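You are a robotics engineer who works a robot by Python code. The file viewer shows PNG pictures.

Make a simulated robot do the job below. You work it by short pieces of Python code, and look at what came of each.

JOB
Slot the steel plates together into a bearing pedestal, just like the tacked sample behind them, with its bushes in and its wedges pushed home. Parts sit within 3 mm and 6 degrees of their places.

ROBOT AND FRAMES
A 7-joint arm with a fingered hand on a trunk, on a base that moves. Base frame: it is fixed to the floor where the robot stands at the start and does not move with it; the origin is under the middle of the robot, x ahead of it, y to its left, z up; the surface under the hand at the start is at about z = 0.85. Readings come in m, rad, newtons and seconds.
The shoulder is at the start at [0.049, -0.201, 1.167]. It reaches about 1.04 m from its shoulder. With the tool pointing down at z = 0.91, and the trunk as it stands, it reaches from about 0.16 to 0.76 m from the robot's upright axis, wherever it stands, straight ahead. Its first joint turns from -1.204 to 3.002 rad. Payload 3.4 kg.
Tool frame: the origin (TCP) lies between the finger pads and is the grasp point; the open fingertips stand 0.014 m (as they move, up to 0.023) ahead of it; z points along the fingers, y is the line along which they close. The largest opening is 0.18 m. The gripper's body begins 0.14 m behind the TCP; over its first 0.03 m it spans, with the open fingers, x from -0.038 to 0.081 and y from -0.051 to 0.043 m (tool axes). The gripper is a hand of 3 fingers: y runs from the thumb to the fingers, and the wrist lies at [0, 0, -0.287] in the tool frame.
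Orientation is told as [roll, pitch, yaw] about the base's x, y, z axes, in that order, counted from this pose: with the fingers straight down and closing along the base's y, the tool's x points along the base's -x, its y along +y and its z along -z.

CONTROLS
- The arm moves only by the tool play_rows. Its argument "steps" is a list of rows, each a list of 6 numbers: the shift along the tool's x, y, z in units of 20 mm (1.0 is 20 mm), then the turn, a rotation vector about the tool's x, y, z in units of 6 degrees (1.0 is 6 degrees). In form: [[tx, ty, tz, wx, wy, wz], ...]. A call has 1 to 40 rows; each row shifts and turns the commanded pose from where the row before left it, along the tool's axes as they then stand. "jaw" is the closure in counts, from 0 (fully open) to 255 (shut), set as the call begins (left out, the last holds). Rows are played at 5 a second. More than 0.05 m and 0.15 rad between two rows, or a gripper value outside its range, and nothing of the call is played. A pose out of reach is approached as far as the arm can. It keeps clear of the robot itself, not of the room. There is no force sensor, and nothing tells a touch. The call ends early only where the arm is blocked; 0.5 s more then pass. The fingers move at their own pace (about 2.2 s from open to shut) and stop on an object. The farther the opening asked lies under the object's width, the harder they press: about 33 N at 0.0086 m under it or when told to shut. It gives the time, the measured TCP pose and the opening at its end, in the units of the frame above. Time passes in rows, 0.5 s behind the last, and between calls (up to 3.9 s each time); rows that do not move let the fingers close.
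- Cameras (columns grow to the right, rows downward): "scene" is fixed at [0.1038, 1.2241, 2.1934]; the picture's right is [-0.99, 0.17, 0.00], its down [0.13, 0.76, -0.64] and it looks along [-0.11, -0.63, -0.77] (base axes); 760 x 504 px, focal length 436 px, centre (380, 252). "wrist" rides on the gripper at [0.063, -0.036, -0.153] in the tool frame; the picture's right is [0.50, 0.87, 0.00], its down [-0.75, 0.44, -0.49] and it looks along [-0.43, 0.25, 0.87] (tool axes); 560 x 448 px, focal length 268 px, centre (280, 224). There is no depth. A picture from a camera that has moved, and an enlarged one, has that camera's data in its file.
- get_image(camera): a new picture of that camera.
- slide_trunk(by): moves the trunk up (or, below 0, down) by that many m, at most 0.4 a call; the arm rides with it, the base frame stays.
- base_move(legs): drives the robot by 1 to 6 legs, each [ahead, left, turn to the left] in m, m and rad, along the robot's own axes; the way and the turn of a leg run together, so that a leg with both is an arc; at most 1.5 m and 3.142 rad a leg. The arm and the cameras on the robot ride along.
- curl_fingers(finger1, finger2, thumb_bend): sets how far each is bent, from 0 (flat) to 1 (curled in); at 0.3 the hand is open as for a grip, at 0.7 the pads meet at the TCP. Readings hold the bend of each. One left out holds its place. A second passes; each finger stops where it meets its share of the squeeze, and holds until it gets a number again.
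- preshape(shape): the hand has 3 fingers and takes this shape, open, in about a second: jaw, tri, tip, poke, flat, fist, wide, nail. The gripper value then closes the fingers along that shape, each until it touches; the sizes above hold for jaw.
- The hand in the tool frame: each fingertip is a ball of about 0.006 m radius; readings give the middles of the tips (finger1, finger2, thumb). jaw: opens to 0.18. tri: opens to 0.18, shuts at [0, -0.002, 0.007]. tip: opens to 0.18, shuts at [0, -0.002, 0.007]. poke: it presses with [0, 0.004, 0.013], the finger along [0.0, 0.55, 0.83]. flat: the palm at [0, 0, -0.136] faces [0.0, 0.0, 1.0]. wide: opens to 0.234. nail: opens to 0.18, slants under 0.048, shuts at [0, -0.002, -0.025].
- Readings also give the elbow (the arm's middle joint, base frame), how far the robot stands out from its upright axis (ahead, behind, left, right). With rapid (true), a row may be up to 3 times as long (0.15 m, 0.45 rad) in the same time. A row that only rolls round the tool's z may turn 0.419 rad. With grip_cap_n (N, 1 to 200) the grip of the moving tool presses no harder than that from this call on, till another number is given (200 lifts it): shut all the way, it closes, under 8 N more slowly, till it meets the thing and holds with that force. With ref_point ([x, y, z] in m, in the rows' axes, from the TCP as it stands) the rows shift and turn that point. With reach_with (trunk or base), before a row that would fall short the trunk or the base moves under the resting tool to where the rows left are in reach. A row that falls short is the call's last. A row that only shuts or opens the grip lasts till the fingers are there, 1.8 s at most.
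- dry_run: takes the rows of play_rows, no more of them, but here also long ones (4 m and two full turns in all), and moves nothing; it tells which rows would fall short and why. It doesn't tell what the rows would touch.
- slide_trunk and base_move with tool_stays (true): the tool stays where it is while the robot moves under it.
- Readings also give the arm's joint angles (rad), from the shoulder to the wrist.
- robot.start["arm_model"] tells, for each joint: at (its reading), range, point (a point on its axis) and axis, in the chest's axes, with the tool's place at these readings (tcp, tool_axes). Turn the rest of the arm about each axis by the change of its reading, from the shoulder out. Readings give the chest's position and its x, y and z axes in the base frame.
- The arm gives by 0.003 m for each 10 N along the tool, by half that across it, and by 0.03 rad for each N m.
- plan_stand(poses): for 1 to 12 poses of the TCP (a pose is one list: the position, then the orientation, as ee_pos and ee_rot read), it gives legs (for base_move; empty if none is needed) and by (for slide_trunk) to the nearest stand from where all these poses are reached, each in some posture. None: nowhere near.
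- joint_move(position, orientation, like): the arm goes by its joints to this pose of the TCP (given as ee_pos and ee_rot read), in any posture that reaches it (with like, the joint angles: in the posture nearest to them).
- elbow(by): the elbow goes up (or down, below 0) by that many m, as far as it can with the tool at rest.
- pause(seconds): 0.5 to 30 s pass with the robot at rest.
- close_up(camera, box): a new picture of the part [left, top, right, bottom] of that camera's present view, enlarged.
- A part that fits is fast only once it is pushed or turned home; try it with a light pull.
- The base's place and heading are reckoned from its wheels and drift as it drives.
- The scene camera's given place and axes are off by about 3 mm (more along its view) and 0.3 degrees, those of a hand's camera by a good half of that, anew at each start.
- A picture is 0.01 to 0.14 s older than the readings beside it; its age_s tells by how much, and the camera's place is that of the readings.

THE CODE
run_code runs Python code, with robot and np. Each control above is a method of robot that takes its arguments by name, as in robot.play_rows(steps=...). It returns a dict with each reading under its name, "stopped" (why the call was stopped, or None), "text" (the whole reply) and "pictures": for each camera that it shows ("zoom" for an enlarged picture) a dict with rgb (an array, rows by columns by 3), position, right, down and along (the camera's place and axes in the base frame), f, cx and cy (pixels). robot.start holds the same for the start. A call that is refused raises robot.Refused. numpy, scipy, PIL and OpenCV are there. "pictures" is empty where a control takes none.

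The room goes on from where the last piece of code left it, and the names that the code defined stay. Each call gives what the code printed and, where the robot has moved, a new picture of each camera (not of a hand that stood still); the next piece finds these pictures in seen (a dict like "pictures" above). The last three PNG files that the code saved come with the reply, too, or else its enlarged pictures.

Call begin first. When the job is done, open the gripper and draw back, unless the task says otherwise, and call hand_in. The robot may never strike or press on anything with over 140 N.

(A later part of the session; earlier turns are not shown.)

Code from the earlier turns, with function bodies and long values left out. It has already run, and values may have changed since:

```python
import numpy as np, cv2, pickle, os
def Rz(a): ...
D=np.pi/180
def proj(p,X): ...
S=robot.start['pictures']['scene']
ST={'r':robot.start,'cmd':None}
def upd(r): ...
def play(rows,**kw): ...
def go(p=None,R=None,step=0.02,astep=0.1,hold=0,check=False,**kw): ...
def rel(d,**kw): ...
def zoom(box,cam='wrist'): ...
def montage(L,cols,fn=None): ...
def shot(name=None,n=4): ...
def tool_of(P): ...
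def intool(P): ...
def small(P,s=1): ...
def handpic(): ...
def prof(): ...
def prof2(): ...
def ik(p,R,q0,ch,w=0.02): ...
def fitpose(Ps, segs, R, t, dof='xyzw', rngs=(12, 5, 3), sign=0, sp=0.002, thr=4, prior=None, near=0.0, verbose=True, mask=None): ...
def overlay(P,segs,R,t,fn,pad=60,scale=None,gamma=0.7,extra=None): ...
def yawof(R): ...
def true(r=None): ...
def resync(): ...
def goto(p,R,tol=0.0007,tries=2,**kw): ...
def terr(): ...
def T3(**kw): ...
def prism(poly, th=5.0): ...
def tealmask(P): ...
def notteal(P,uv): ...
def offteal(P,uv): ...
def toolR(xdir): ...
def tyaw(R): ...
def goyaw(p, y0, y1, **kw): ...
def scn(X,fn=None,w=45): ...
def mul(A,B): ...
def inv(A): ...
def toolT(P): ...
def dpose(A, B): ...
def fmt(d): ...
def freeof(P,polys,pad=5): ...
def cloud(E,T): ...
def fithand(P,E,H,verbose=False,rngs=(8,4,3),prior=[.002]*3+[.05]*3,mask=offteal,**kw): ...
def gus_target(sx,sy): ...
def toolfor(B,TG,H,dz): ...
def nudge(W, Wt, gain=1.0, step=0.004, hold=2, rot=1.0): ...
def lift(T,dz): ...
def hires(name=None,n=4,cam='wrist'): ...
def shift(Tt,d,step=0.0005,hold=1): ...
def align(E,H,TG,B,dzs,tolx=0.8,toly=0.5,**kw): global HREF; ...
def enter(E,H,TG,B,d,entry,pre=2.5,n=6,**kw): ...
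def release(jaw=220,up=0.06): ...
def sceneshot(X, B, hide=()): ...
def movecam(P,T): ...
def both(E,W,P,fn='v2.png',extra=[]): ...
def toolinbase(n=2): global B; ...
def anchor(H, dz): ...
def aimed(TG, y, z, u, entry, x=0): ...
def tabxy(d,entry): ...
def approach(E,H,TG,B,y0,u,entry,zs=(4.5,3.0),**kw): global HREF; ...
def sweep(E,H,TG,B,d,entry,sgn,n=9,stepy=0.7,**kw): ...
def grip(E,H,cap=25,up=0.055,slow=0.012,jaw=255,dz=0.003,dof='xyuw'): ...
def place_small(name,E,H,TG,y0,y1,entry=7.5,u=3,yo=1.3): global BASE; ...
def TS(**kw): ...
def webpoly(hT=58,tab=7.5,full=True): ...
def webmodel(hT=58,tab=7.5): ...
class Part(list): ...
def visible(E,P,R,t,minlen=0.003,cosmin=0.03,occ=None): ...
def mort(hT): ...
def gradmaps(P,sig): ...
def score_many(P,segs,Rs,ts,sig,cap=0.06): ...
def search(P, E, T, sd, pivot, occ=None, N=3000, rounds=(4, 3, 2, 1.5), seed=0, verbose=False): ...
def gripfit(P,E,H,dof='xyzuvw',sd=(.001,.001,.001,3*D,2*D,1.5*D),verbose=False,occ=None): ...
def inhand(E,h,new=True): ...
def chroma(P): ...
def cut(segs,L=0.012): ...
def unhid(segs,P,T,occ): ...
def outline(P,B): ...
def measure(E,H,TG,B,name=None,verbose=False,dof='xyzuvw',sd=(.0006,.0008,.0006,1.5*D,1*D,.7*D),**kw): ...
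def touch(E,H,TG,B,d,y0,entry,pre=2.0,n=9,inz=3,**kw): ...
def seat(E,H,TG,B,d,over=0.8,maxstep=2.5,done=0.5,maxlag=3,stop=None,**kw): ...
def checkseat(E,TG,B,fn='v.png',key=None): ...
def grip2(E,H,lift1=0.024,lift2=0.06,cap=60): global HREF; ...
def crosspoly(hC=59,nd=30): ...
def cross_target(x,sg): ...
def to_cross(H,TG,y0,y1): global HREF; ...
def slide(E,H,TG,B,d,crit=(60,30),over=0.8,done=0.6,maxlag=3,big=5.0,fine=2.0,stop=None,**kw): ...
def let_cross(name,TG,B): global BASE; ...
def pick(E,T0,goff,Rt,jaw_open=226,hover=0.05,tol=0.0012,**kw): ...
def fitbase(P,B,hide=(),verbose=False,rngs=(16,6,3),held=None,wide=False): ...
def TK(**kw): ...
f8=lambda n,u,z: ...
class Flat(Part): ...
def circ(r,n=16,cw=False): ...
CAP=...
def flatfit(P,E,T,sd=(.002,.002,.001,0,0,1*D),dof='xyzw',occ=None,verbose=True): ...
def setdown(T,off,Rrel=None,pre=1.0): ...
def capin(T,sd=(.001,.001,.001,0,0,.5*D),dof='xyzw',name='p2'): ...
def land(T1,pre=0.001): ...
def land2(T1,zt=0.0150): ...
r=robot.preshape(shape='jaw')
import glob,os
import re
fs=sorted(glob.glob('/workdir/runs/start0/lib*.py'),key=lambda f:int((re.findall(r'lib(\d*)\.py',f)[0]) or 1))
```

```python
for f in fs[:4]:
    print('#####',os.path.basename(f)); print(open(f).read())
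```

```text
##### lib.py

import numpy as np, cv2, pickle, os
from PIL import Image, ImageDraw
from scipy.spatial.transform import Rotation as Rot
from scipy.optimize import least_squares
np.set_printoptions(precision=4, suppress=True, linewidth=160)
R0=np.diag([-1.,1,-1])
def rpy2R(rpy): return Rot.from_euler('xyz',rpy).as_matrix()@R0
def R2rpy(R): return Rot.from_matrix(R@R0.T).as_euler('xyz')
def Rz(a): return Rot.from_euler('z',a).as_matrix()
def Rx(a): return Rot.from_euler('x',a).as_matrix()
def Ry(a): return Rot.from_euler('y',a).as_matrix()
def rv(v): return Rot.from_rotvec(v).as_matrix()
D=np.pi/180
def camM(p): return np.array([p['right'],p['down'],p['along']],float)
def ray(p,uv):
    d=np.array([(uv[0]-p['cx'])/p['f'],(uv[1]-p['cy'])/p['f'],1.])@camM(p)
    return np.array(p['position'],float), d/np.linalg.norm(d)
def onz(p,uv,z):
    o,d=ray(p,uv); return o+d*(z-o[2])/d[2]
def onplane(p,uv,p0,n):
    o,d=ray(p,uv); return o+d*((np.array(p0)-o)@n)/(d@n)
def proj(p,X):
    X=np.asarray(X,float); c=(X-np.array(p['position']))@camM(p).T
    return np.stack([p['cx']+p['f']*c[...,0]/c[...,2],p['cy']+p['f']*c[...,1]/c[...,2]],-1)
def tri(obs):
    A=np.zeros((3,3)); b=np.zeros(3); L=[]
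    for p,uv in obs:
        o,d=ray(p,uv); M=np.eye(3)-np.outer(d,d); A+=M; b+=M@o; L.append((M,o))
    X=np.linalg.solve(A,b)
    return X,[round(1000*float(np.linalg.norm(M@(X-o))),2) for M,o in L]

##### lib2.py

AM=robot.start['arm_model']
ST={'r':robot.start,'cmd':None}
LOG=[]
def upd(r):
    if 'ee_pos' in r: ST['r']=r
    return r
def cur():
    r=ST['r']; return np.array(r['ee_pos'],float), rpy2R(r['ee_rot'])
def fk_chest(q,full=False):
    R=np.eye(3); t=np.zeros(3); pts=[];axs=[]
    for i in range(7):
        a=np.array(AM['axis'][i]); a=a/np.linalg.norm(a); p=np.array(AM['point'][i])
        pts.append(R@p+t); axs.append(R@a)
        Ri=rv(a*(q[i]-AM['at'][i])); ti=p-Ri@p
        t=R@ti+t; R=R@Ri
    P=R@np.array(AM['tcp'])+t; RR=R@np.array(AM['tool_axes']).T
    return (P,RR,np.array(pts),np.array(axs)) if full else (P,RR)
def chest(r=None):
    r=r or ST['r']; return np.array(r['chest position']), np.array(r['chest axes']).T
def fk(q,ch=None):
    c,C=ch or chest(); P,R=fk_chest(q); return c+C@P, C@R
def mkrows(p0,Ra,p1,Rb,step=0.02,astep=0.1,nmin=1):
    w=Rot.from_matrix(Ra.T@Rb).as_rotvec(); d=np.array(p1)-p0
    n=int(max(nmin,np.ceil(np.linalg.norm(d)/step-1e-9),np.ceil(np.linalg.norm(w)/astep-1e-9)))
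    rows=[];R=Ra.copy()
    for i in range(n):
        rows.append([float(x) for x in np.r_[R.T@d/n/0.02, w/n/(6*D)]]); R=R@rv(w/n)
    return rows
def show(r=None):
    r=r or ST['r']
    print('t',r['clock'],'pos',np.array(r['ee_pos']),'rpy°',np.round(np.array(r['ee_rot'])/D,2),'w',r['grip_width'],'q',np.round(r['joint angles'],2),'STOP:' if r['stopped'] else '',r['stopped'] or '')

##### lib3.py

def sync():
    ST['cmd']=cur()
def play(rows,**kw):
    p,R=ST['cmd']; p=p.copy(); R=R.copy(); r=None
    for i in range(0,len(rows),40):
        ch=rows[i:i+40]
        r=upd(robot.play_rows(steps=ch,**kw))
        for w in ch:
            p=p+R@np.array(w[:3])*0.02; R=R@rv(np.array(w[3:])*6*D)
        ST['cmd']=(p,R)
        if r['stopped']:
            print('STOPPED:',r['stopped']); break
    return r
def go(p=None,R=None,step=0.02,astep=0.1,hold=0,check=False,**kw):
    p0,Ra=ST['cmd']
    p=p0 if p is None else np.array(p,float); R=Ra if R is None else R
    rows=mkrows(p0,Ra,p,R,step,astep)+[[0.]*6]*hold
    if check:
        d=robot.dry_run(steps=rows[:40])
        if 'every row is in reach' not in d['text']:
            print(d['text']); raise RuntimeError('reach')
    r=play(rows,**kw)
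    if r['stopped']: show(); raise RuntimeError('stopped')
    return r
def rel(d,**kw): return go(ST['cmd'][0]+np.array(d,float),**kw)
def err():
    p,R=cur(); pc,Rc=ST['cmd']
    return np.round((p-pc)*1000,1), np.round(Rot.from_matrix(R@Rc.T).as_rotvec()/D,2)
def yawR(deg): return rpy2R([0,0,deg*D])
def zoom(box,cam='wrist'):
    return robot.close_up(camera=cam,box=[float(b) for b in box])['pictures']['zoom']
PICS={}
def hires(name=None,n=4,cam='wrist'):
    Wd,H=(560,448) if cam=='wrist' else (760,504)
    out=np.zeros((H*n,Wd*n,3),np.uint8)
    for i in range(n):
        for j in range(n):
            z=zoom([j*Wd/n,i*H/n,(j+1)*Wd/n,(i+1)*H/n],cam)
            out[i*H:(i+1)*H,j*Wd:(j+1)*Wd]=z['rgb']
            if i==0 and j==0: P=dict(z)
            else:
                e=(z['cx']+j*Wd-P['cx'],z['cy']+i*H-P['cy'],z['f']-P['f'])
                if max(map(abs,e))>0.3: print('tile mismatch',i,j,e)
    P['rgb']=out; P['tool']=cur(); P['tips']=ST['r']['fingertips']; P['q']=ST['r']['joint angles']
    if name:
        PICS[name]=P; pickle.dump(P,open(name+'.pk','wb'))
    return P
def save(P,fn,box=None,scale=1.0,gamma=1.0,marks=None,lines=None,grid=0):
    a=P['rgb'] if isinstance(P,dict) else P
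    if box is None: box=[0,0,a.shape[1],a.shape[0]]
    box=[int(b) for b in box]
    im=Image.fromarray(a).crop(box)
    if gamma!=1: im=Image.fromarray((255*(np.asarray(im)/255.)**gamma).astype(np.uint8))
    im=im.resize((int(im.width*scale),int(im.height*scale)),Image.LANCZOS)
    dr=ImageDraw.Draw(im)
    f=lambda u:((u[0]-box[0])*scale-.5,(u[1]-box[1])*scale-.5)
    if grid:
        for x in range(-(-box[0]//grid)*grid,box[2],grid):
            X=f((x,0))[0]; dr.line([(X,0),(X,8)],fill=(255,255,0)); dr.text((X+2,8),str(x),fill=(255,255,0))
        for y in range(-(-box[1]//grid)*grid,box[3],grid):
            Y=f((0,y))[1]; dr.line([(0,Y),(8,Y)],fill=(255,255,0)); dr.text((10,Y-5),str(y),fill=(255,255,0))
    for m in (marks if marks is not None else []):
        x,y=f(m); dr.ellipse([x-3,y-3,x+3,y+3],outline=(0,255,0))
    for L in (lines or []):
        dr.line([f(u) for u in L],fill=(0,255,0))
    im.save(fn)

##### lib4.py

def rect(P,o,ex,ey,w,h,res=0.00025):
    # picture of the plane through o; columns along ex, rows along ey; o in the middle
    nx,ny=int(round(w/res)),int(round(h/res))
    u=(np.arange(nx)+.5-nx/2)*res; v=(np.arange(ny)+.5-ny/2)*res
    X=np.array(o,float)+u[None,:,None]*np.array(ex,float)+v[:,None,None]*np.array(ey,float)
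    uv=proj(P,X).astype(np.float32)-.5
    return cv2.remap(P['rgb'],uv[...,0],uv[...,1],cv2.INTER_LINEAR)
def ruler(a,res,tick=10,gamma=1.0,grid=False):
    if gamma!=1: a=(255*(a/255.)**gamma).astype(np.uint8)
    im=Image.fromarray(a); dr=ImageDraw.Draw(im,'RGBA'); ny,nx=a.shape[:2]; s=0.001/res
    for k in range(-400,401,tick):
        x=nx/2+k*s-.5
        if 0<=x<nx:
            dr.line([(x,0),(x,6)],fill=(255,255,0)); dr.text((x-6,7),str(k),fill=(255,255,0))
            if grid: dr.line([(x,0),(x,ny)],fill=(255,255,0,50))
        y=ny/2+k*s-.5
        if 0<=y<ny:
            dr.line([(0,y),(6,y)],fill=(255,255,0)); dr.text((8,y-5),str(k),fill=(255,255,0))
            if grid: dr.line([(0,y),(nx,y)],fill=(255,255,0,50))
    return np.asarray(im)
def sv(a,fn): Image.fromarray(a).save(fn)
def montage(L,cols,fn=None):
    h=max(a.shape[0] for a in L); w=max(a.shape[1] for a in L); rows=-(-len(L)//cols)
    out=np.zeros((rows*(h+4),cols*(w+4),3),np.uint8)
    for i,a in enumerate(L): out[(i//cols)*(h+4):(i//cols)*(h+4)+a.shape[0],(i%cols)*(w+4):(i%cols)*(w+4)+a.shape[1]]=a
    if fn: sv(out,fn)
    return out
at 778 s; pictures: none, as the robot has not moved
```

```python
for f in fs[11:15]:
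    print('#####',os.path.basename(f)); print(open(f).read())
import inspect
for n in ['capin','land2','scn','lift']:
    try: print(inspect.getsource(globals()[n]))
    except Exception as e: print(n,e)
```

```text
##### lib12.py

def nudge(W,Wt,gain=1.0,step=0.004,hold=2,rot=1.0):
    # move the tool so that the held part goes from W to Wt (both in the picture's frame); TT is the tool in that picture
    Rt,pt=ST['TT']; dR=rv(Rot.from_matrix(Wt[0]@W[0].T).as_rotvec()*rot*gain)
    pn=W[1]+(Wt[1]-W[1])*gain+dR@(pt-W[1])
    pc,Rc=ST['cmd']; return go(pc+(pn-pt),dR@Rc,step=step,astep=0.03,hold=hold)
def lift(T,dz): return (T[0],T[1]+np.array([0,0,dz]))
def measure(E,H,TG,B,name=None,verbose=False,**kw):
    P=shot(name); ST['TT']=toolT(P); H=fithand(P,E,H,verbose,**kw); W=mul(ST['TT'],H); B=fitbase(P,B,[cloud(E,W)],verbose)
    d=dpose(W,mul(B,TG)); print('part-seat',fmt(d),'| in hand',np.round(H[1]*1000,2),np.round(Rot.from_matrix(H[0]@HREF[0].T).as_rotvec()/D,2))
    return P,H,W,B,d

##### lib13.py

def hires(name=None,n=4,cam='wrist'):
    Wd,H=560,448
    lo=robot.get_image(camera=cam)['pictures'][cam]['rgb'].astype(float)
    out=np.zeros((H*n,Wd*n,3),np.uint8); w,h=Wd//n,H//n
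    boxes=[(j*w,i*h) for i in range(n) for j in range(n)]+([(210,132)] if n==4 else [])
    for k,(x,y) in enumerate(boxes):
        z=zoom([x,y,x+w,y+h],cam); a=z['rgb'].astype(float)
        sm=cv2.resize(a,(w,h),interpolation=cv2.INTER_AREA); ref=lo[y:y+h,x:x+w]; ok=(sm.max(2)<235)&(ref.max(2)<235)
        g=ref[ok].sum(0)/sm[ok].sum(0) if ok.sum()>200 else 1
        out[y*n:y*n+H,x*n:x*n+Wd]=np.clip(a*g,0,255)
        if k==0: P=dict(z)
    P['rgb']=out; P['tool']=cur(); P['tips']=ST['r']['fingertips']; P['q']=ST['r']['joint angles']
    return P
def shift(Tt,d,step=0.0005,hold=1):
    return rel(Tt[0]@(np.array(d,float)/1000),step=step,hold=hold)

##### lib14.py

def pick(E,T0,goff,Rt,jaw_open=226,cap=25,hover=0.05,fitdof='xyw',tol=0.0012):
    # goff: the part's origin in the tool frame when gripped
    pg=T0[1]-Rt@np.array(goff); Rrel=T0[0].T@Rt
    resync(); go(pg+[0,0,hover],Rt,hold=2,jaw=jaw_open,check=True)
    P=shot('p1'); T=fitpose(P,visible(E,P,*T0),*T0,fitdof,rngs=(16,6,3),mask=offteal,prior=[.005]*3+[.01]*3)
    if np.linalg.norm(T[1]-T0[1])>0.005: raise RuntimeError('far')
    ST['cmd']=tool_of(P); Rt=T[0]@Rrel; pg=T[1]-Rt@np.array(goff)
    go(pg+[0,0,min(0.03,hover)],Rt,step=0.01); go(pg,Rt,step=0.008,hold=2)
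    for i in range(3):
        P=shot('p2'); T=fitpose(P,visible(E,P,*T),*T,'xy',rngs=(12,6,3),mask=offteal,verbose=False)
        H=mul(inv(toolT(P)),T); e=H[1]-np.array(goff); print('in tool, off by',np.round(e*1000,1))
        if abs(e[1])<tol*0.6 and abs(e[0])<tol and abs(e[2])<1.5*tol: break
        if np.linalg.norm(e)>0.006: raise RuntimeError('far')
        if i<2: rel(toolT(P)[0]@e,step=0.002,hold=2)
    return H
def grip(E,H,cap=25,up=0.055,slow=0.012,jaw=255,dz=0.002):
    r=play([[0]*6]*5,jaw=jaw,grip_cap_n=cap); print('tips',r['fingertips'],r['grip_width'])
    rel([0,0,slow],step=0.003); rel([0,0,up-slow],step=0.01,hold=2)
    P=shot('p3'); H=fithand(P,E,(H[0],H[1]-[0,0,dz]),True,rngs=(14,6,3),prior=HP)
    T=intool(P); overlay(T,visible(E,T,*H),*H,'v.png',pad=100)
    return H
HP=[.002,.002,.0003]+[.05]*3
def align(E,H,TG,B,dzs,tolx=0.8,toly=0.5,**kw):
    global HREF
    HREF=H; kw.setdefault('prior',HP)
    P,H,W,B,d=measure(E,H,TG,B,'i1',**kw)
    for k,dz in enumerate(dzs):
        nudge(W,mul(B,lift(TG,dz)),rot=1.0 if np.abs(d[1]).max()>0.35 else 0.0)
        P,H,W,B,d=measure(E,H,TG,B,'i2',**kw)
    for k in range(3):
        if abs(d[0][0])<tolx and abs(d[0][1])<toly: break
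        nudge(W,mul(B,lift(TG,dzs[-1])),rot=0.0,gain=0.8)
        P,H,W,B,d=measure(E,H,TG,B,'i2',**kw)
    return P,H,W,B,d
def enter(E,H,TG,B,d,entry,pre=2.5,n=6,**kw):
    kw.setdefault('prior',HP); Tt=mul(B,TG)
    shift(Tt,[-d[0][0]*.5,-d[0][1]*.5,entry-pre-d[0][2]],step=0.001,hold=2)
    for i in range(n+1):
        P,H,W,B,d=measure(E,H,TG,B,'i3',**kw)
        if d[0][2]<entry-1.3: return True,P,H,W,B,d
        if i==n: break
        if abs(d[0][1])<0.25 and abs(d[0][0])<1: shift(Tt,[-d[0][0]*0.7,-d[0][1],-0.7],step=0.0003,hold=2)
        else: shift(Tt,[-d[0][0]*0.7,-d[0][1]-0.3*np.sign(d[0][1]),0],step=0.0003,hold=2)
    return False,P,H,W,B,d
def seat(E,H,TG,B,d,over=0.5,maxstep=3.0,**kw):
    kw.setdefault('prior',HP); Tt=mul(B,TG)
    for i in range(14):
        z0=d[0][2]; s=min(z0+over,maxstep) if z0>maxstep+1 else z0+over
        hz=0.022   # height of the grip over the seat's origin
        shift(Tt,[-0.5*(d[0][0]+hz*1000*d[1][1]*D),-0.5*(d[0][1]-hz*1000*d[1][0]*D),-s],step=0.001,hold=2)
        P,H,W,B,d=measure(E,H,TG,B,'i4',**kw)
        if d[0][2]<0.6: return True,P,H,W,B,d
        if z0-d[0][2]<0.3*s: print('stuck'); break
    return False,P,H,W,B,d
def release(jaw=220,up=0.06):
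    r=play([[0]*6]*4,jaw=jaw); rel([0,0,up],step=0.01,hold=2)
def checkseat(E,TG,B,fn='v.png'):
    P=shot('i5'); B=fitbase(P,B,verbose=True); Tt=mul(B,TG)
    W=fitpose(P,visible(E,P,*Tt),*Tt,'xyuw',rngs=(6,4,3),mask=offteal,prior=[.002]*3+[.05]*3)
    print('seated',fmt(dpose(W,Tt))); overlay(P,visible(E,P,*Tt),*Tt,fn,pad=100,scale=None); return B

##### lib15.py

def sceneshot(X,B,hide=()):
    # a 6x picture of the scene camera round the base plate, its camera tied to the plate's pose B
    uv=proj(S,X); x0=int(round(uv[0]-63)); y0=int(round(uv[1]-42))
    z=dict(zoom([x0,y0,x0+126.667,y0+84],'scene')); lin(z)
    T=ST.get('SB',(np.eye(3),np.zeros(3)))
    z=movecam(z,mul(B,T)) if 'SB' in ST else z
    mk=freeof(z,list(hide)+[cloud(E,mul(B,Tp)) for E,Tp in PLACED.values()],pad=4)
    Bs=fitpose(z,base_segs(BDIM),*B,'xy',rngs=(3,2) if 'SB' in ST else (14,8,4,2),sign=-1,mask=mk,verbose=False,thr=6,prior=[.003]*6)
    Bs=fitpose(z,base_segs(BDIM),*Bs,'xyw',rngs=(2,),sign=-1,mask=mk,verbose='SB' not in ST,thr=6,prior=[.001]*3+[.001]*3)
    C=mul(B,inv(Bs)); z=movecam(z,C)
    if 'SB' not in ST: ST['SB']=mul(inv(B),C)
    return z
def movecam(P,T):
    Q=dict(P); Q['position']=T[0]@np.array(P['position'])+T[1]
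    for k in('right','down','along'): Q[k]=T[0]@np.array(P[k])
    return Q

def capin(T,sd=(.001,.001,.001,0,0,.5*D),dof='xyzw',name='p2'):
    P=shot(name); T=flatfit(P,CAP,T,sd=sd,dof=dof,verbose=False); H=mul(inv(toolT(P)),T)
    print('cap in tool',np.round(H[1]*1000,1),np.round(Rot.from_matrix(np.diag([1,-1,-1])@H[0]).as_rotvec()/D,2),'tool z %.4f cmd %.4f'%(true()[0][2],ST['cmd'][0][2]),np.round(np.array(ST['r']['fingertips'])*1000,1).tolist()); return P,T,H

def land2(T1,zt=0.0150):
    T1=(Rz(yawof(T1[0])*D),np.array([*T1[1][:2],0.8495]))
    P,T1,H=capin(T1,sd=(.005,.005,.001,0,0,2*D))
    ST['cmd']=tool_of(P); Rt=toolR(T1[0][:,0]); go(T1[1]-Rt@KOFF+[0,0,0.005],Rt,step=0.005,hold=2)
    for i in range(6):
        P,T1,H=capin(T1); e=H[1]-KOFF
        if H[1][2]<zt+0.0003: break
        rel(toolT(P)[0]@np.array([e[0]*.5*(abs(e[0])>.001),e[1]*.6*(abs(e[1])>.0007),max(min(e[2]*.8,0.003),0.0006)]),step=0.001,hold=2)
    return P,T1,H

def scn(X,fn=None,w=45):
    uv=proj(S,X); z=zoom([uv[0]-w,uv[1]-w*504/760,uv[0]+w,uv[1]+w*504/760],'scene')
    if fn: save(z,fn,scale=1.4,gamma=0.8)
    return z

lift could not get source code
at 778 s; pictures: none, as the robot has not moved
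```

```python
P=shot('k0')
T1=flatfit(P,CAP,(Rz(-122*D),np.array([0.63,0.45,0.8495])),sd=(.006,.006,.001,0,0,4*D))
print(T1[1],yawof(T1[0]))
overlay(P,visible(CAP,P,*T1),*T1,'v.png',pad=100)
r=upd(robot.preshape(shape='nail'))
ims=[]
for j in (160,185,195,205,215,230):
    r=play([[0]*6]*3,jaw=j,grip_cap_n=30)
    print(j,r['grip_width'],r['bend'],np.round(np.array(r['fingertips'])*1000,1).tolist())
    if j in(185,205,230):
        z=zoom([190,90,410,266]); ims.append(z['rgb'])
        uv=proj(S,true()[0]+[0,0,0.02]); z=zoom([uv[0]-30,uv[1]-20,uv[0]+30,uv[1]+20],'scene'); ims.append(cv2.resize(z['rgb'],(676,448)))
montage(ims,2,'m.png')
```

```text
search 0.813 [ 3.1  5.7 -0.5] [0.  0.  3.8]
fit d(mm) [-0.17 -0.    0.66] turn° [ 0.    0.   -0.08] n [293] inl 0.59 med 0.93
[0.633  0.4443 0.8497] -118.2599069209148
160 0.0677 [0.56, 0.56, 0.48] [[33.2, 20.3, 1.8], [-33.7, 19.2, 1.4], [-0.1, -39.2, 0.3]]
185 0.0493 [0.64, 0.64, 0.48] [[26.4, 15.1, -22.5], [-26.9, 14.5, -23.6], [0.0, -30.0, -23.2]]
195 0.0418 [0.66, 0.66, 0.48] [[23.2, 12.8, -25.2], [-23.5, 13.1, -25.2], [-0.4, -27.1, -25.1]]
205 0.0351 [0.68, 0.67, 0.48] [[21.4, 11.9, -24.9], [-20.6, 12.3, -25.2], [0.5, -23.8, -25.7]]
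215 0.028 [0.7, 0.7, 0.48] [[18.1, 9.7, -24.8], [-17.0, 10.5, -25.0], [0.6, -20.1, -24.8]]
230 0.0179 [0.72, 0.72, 0.48] [[14.2, 7.2, -25.5], [-12.6, 6.5, -25.2], [0.3, -14.9, -25.0]]
at 787 s; pictures: scene, wrist, v.png, m.png
```

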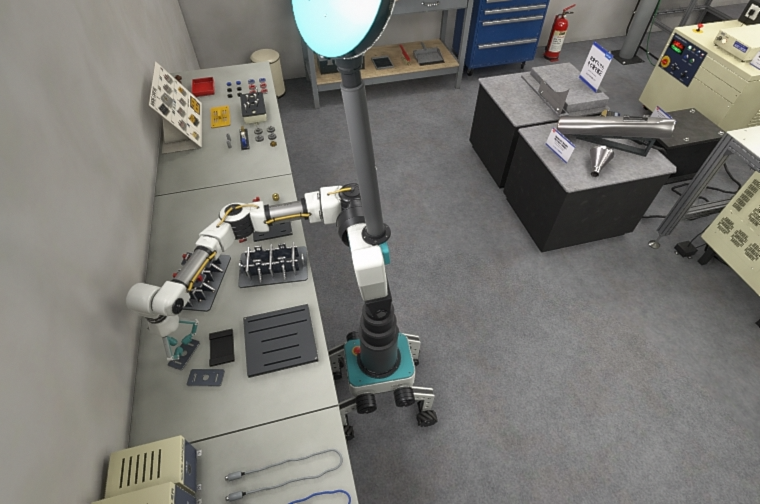

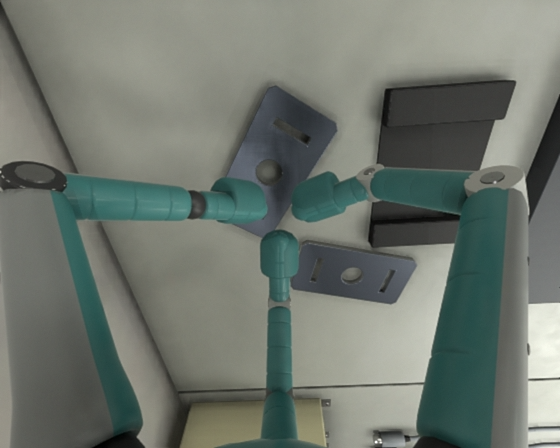

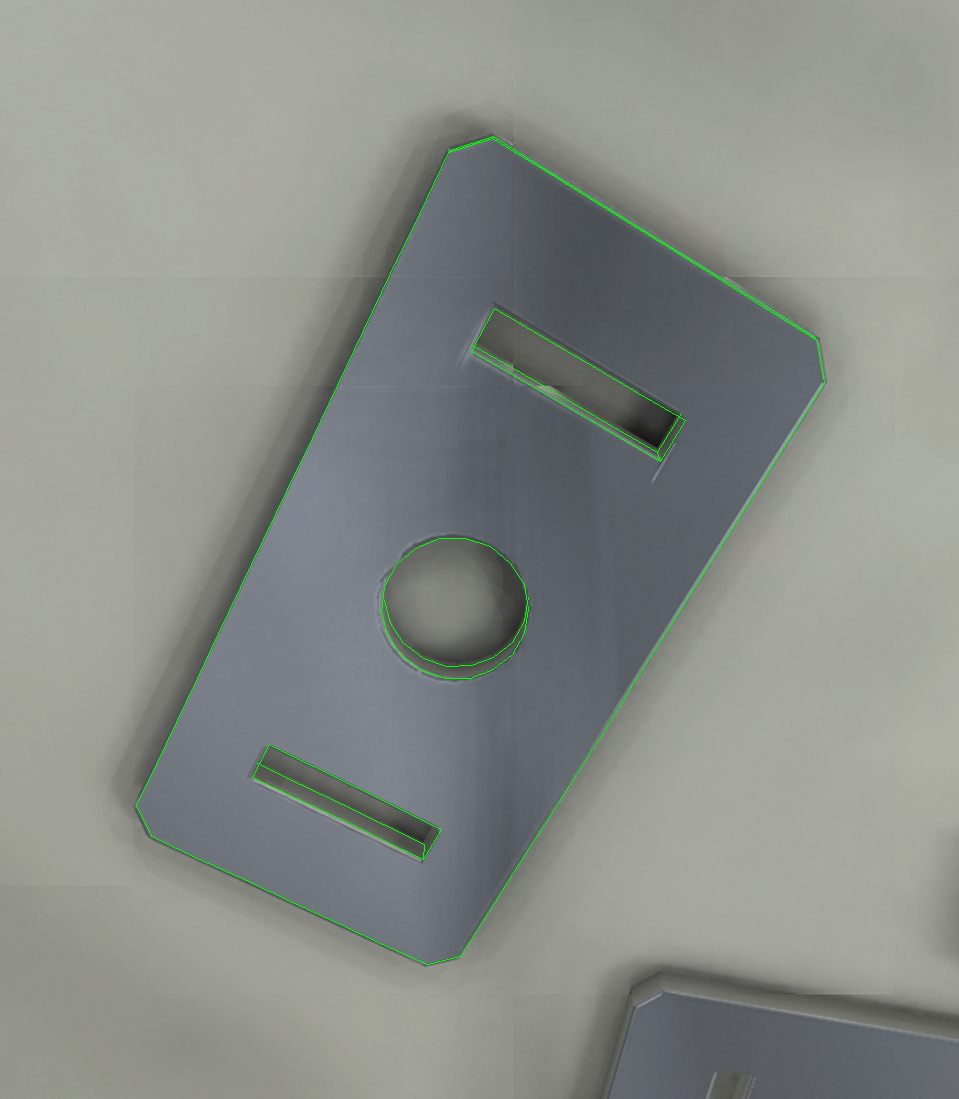

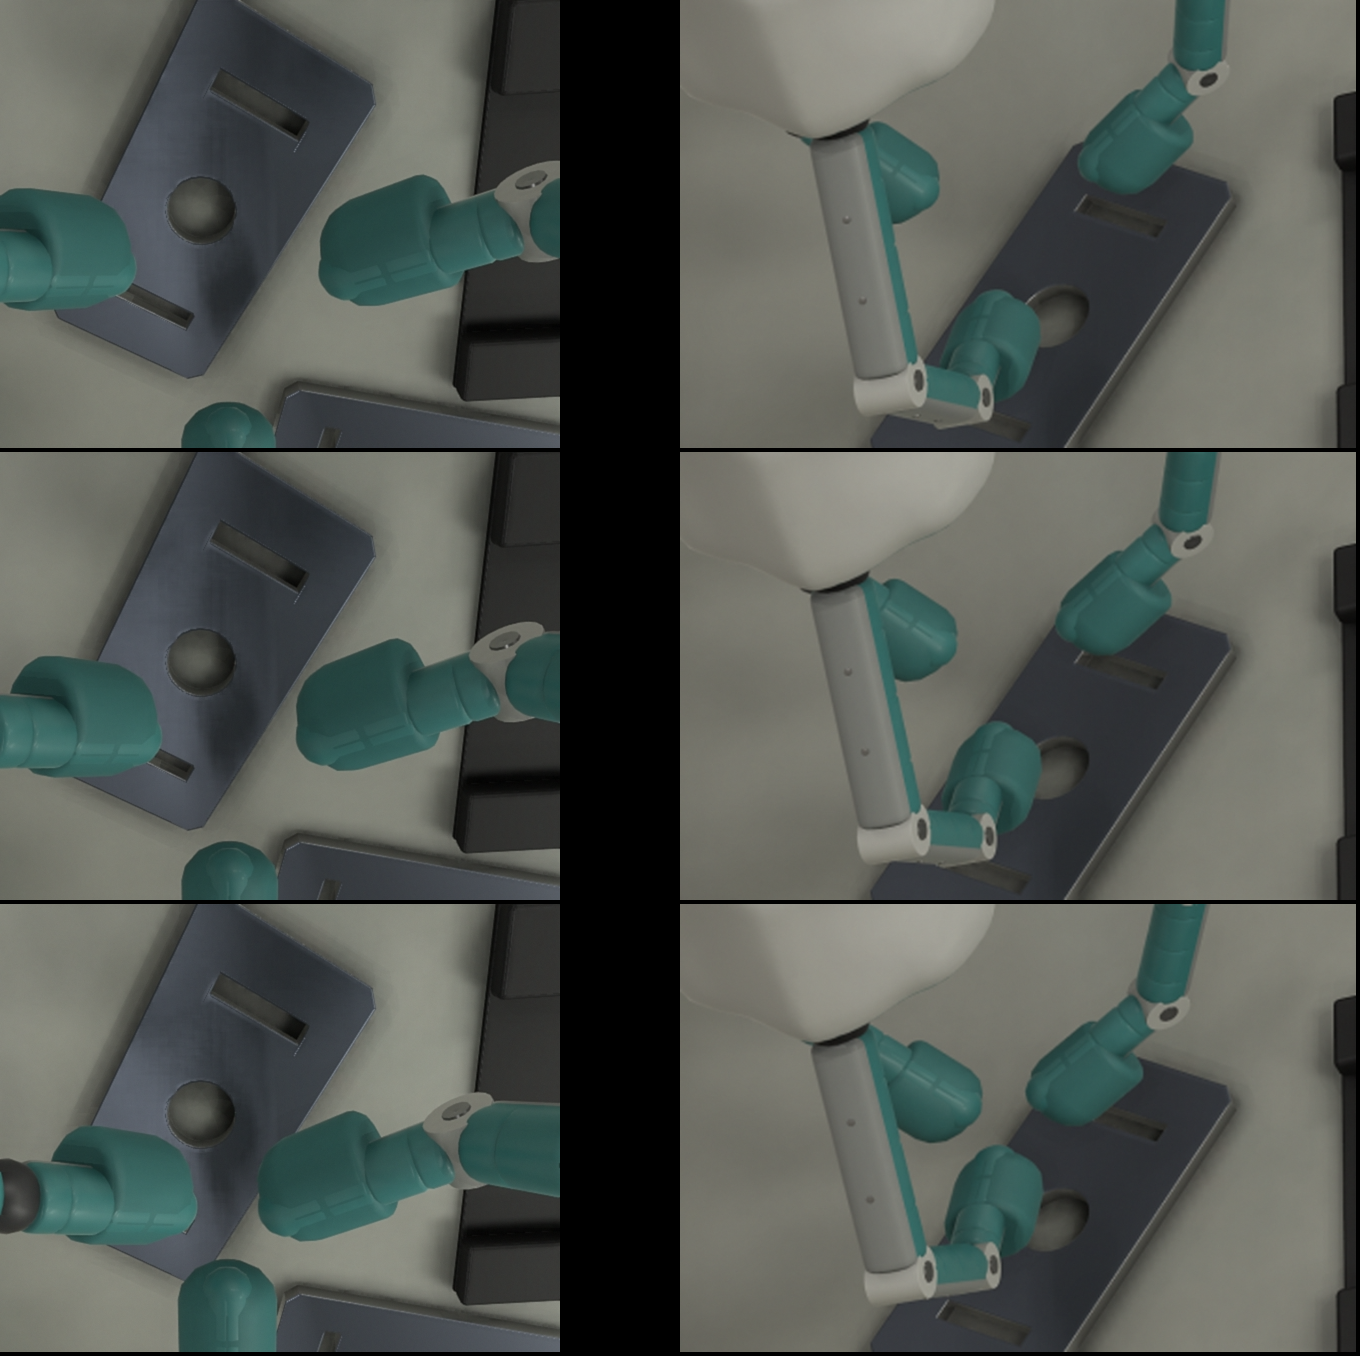

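```python
r=play([[0]*6]*3,jaw=200)
print(np.round(np.array(r['fingertips'])*1000,1).tolist())
NOFF=np.array([0,-0.0255,-0.018])
T1=(Rz(yawof(T1[0])*D),np.array([*T1[1][:2],0.8495]))
ST['cmd']=tool_of(P); Rt=toolR(T1[0][:,0]); print(tyaw(Rt))
pg=T1[1]-Rt@NOFF
go(pg+[0,0,0.03],Rt,step=0.01,check=True); go(pg+[0,0,0.012],Rt,step=0.005,hold=2)
P,T1,H=capin(T1,sd=(.003,.003,.001,0,0,1*D))
overlay(P,visible(CAP,P,*T1),*T1,'v.png',pad=150)
z=scn(T1[1],'s.png',30)
```

```text
[[21.9, 12.7, -25.8], [-22.9, 12.7, -25.1], [-0.3, -25.4, -25.0]]
61.740093079085206
cap in tool [  0.7 -25.7  -3.2] [-0.05  0.04  0.28] tool z 0.8473 cmd 0.8435 [[21.9, 12.7, -25.8], [-22.9, 12.7, -25.1], [-0.3, -25.4, -25.0]]
at 791 s; pictures: scene, wrist, v.png, s.png
```

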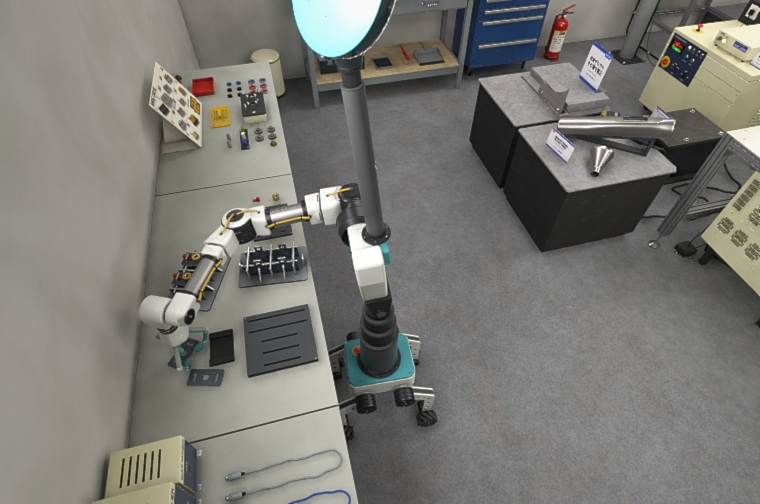

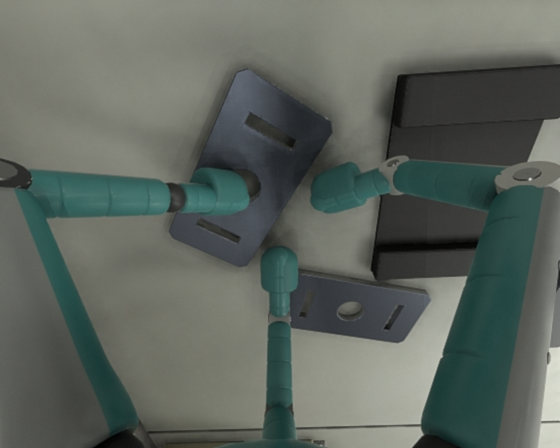

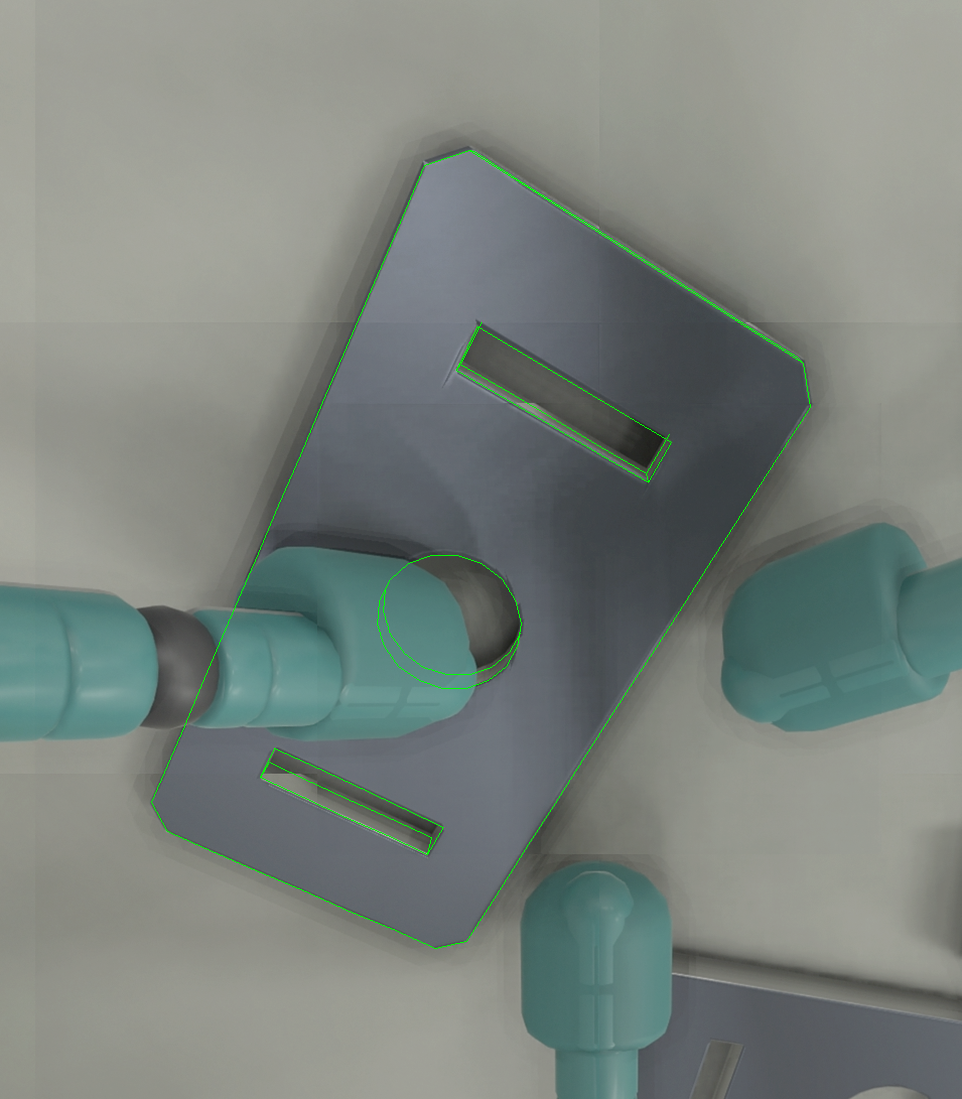

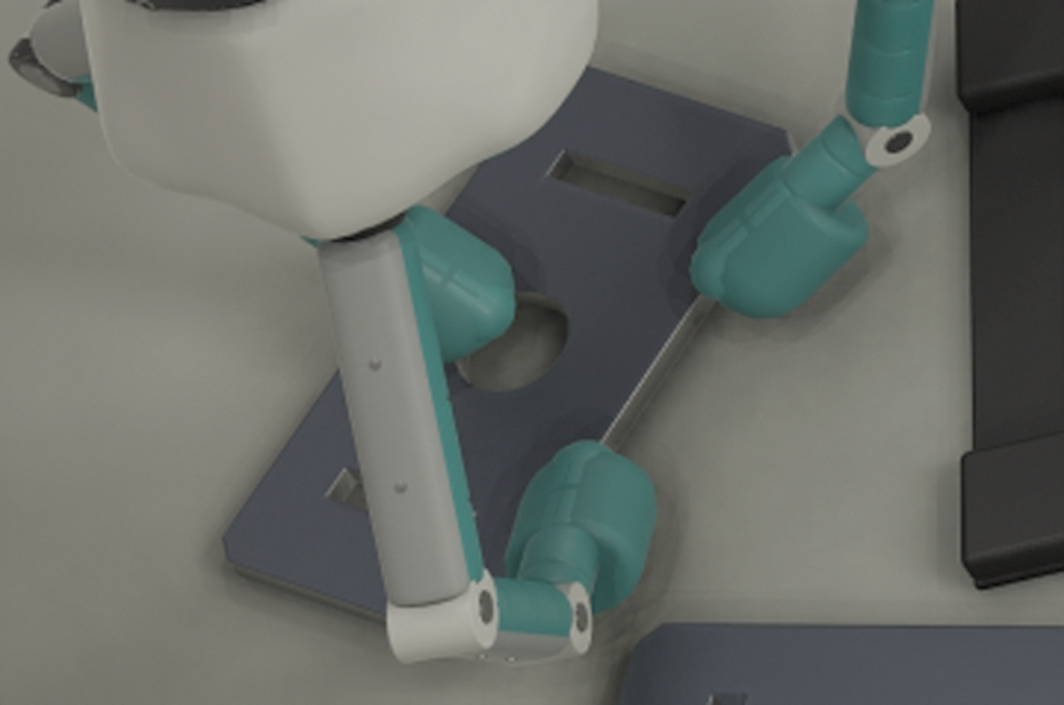

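```python
for i in range(4):
    r=rel([0,0,-0.002],step=0.001,hold=2)
    P,T1,H=capin(T1)
    print('   terr',terr())
    if abs(np.array(r['fingertips'])[:,2]+0.0253).max()>0.0012: break
overlay(P,visible(CAP,P,*T1),*T1,'v.png',pad=150)
z=scn(T1[1],'s.png',30)
```

```text
cap in tool [  0.8 -26.3  -5.7] [-0.04 -0.12  0.24] tool z 0.8449 cmd 0.8415 [[21.9, 12.7, -25.8], [-22.9, 12.7, -25.1], [-0.3, -25.4, -25.0]]
   terr (array([0.2, 1.9, 3.4]), array([ 0.08,  0.02, -0.38]))
cap in tool [  0.1 -25.9  -7.9] [-0.02 -0.04  0.18] tool z 0.8424 cmd 0.8395 [[21.9, 12.7, -25.8], [-22.9, 12.7, -25.1], [-0.3, -25.4, -25.0]]
   terr (array([-0.2,  1.1,  2.9]), array([ 0.08,  0.02, -0.38]))
cap in tool [  0.4 -25.3 -10.9] [ 0.03 -0.04  0.26] tool z 0.8394 cmd 0.8375 [[21.9, 12.7, -25.8], [-22.9, 12.7, -25.1], [-0.3, -25.4, -25.0]]
   terr (array([0.9, 0.3, 1.9]), array([ 0.08,  0.02, -0.38]))
cap in tool [ -0.  -24.9 -13. ] [ 0.05 -0.06  0.28] tool z 0.8368 cmd 0.8355 [[21.9, 12.7, -25.8], [-22.9, 12.7, -25.1], [-0.3, -25.4, -25.0]]
   terr (array([-0.1, -0.3,  1.3]), array([ 0.08,  0.02, -0.38]))
at 795 s; pictures: scene, wrist, v.png, s.png
```

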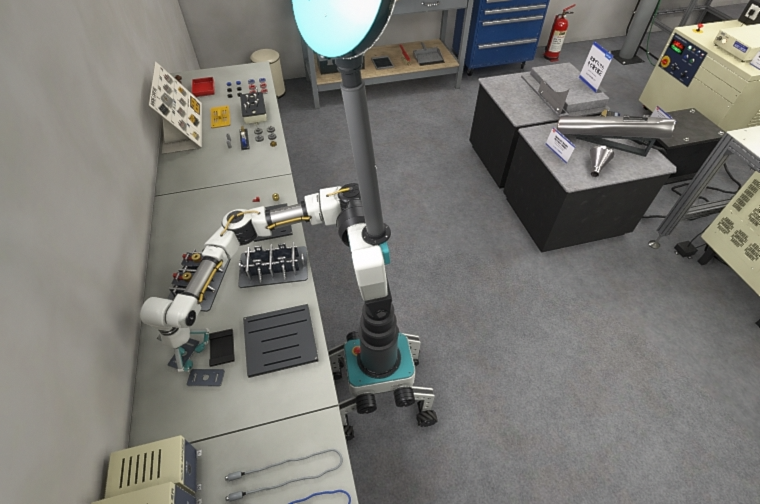

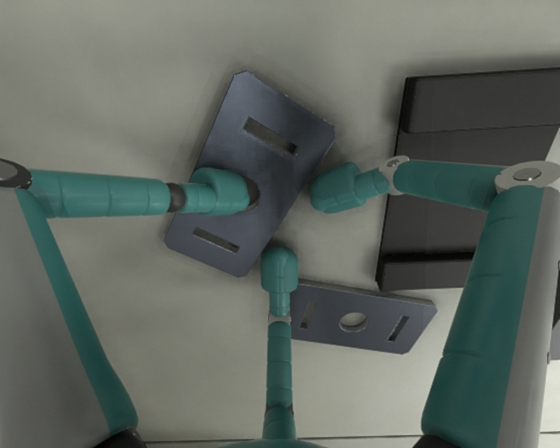

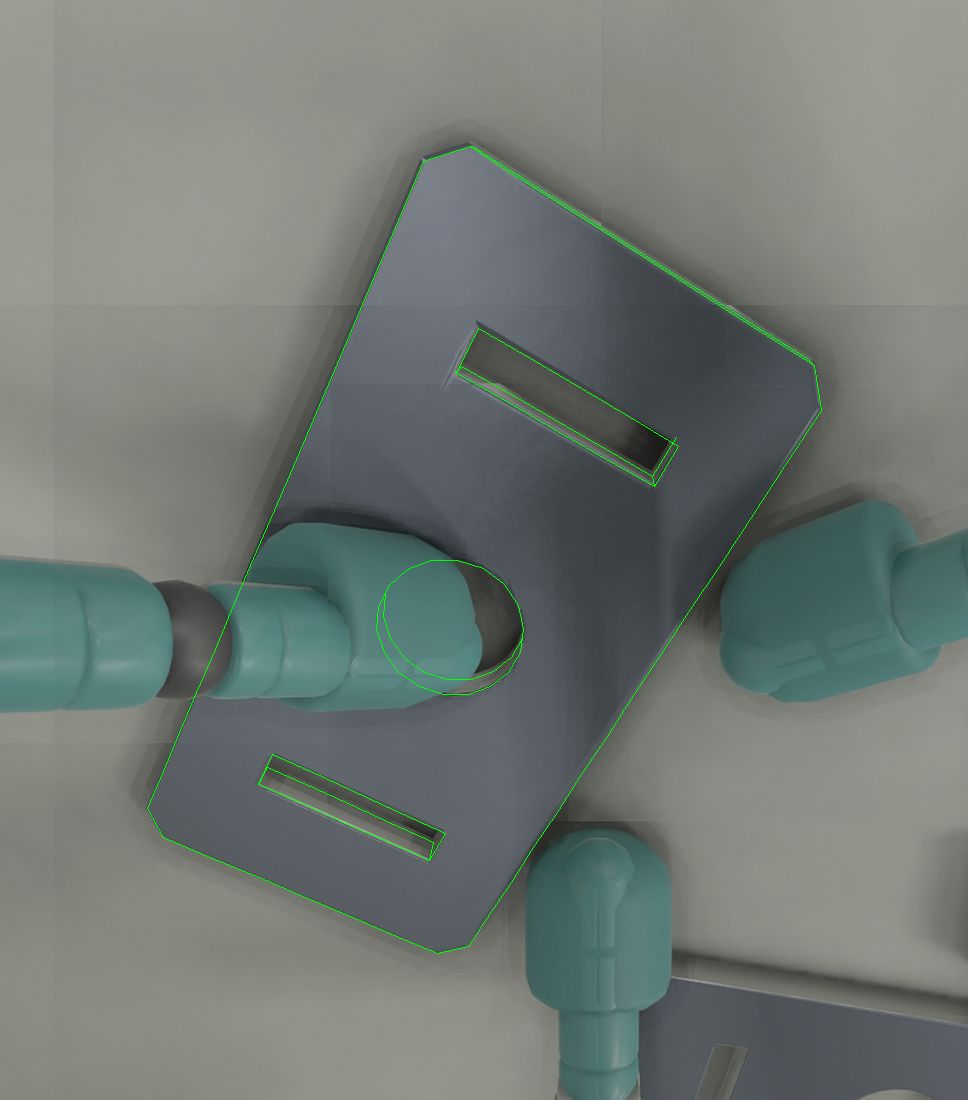

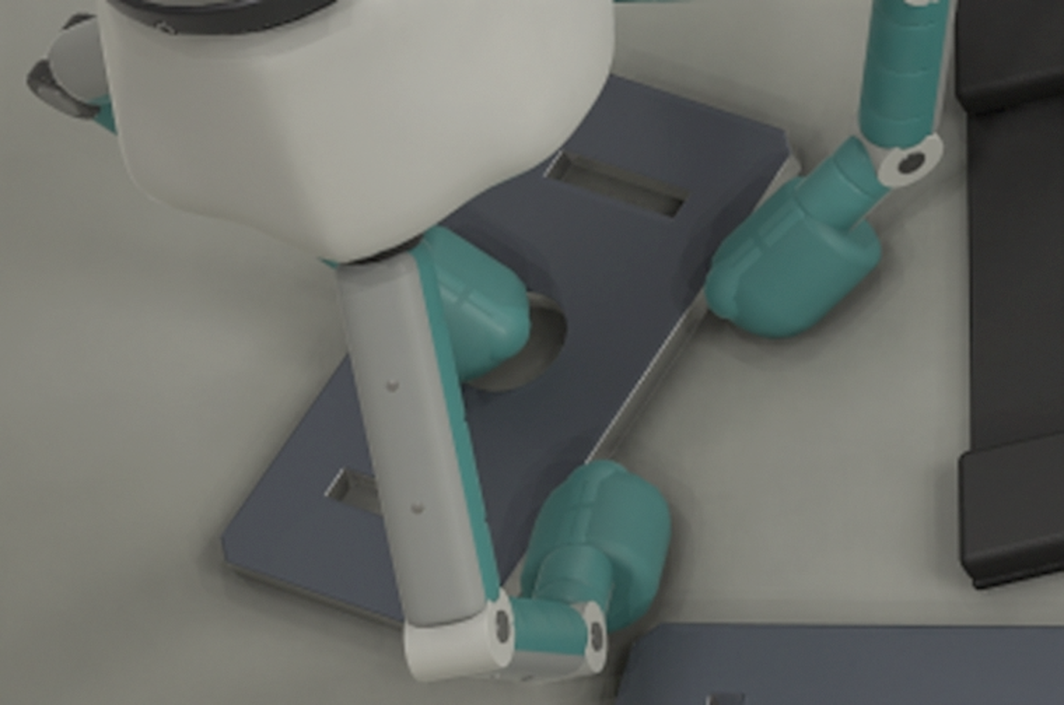

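```python
tips0=np.array(r['fingertips'])
for i in range(6):
    r=rel([0,0,-0.0013],step=0.001,hold=2)
    P,T1,H=capin(T1)
    print('   terr',terr())
    if abs(np.array(r['fingertips'])-tips0).max()>0.0005 or H[1][2]<-0.0195: break
overlay(P,visible(CAP,P,*T1),*T1,'v.png',pad=150)
z=scn(T1[1],'s.png',30)
```

```text
cap in tool [  0.4 -25.6 -14.8] [-0.01 -0.11  0.48] tool z 0.8373 cmd 0.8342 [[21.9, 12.7, -25.8], [-22.9, 12.7, -25.1], [-0.3, -25.4, -25.0]]
   terr (array([2.4, 0.7, 3.1]), array([ 0.08,  0.02, -0.38]))
cap in tool [ -0.1 -24.9 -15.5] [ 0.02 -0.16  0.52] tool z 0.8356 cmd 0.8329 [[21.9, 12.7, -25.8], [-22.9, 12.7, -25.1], [-0.3, -25.4, -25.0]]
   terr (array([ 1.1, -0. ,  2.7]), array([ 0.08,  0.02, -0.38]))
cap in tool [  0.8 -26.  -17.2] [-0.   -0.02  0.47] tool z 0.8333 cmd 0.8316 [[21.9, 12.7, -25.8], [-22.9, 12.7, -25.1], [-0.3, -25.4, -25.0]]
   terr (array([0.6, 1.4, 1.7]), array([ 0.08,  0.02, -0.38]))
cap in tool [  0.9 -24.6 -17.1] [ 0.03 -0.05  0.5 ] tool z 0.8332 cmd 0.8303 [[21.9, 12.7, -25.8], [-22.9, 12.7, -25.1], [-0.3, -25.4, -25.0]]
   terr (array([2.4, 0.5, 2.9]), array([ 0.08,  0.02, -0.38]))
cap in tool [  0.9 -25.  -18.4] [ 0.   -0.04  0.44] tool z 0.8326 cmd 0.8290 [[21.9, 12.7, -25.8], [-22.9, 12.7, -25.1], [-0.3, -25.4, -25.0]]
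   terr (array([2.3, 0.4, 3.6]), array([ 0.17, -0.16, -0.32]))
cap in tool [  0.8 -24.6 -18.7] [-0.11 -0.11  0.47] tool z 0.8322 cmd 0.8277 [[21.9, 12.7, -25.8], [-22.9, 12.7, -25.1], [0.1, -24.8, -25.1]]
   terr (array([2.6, 0.1, 4.5]), array([ 0.12, -0.26, -0.32]))
at 800 s; pictures: scene, wrist, v.png, s.png
```

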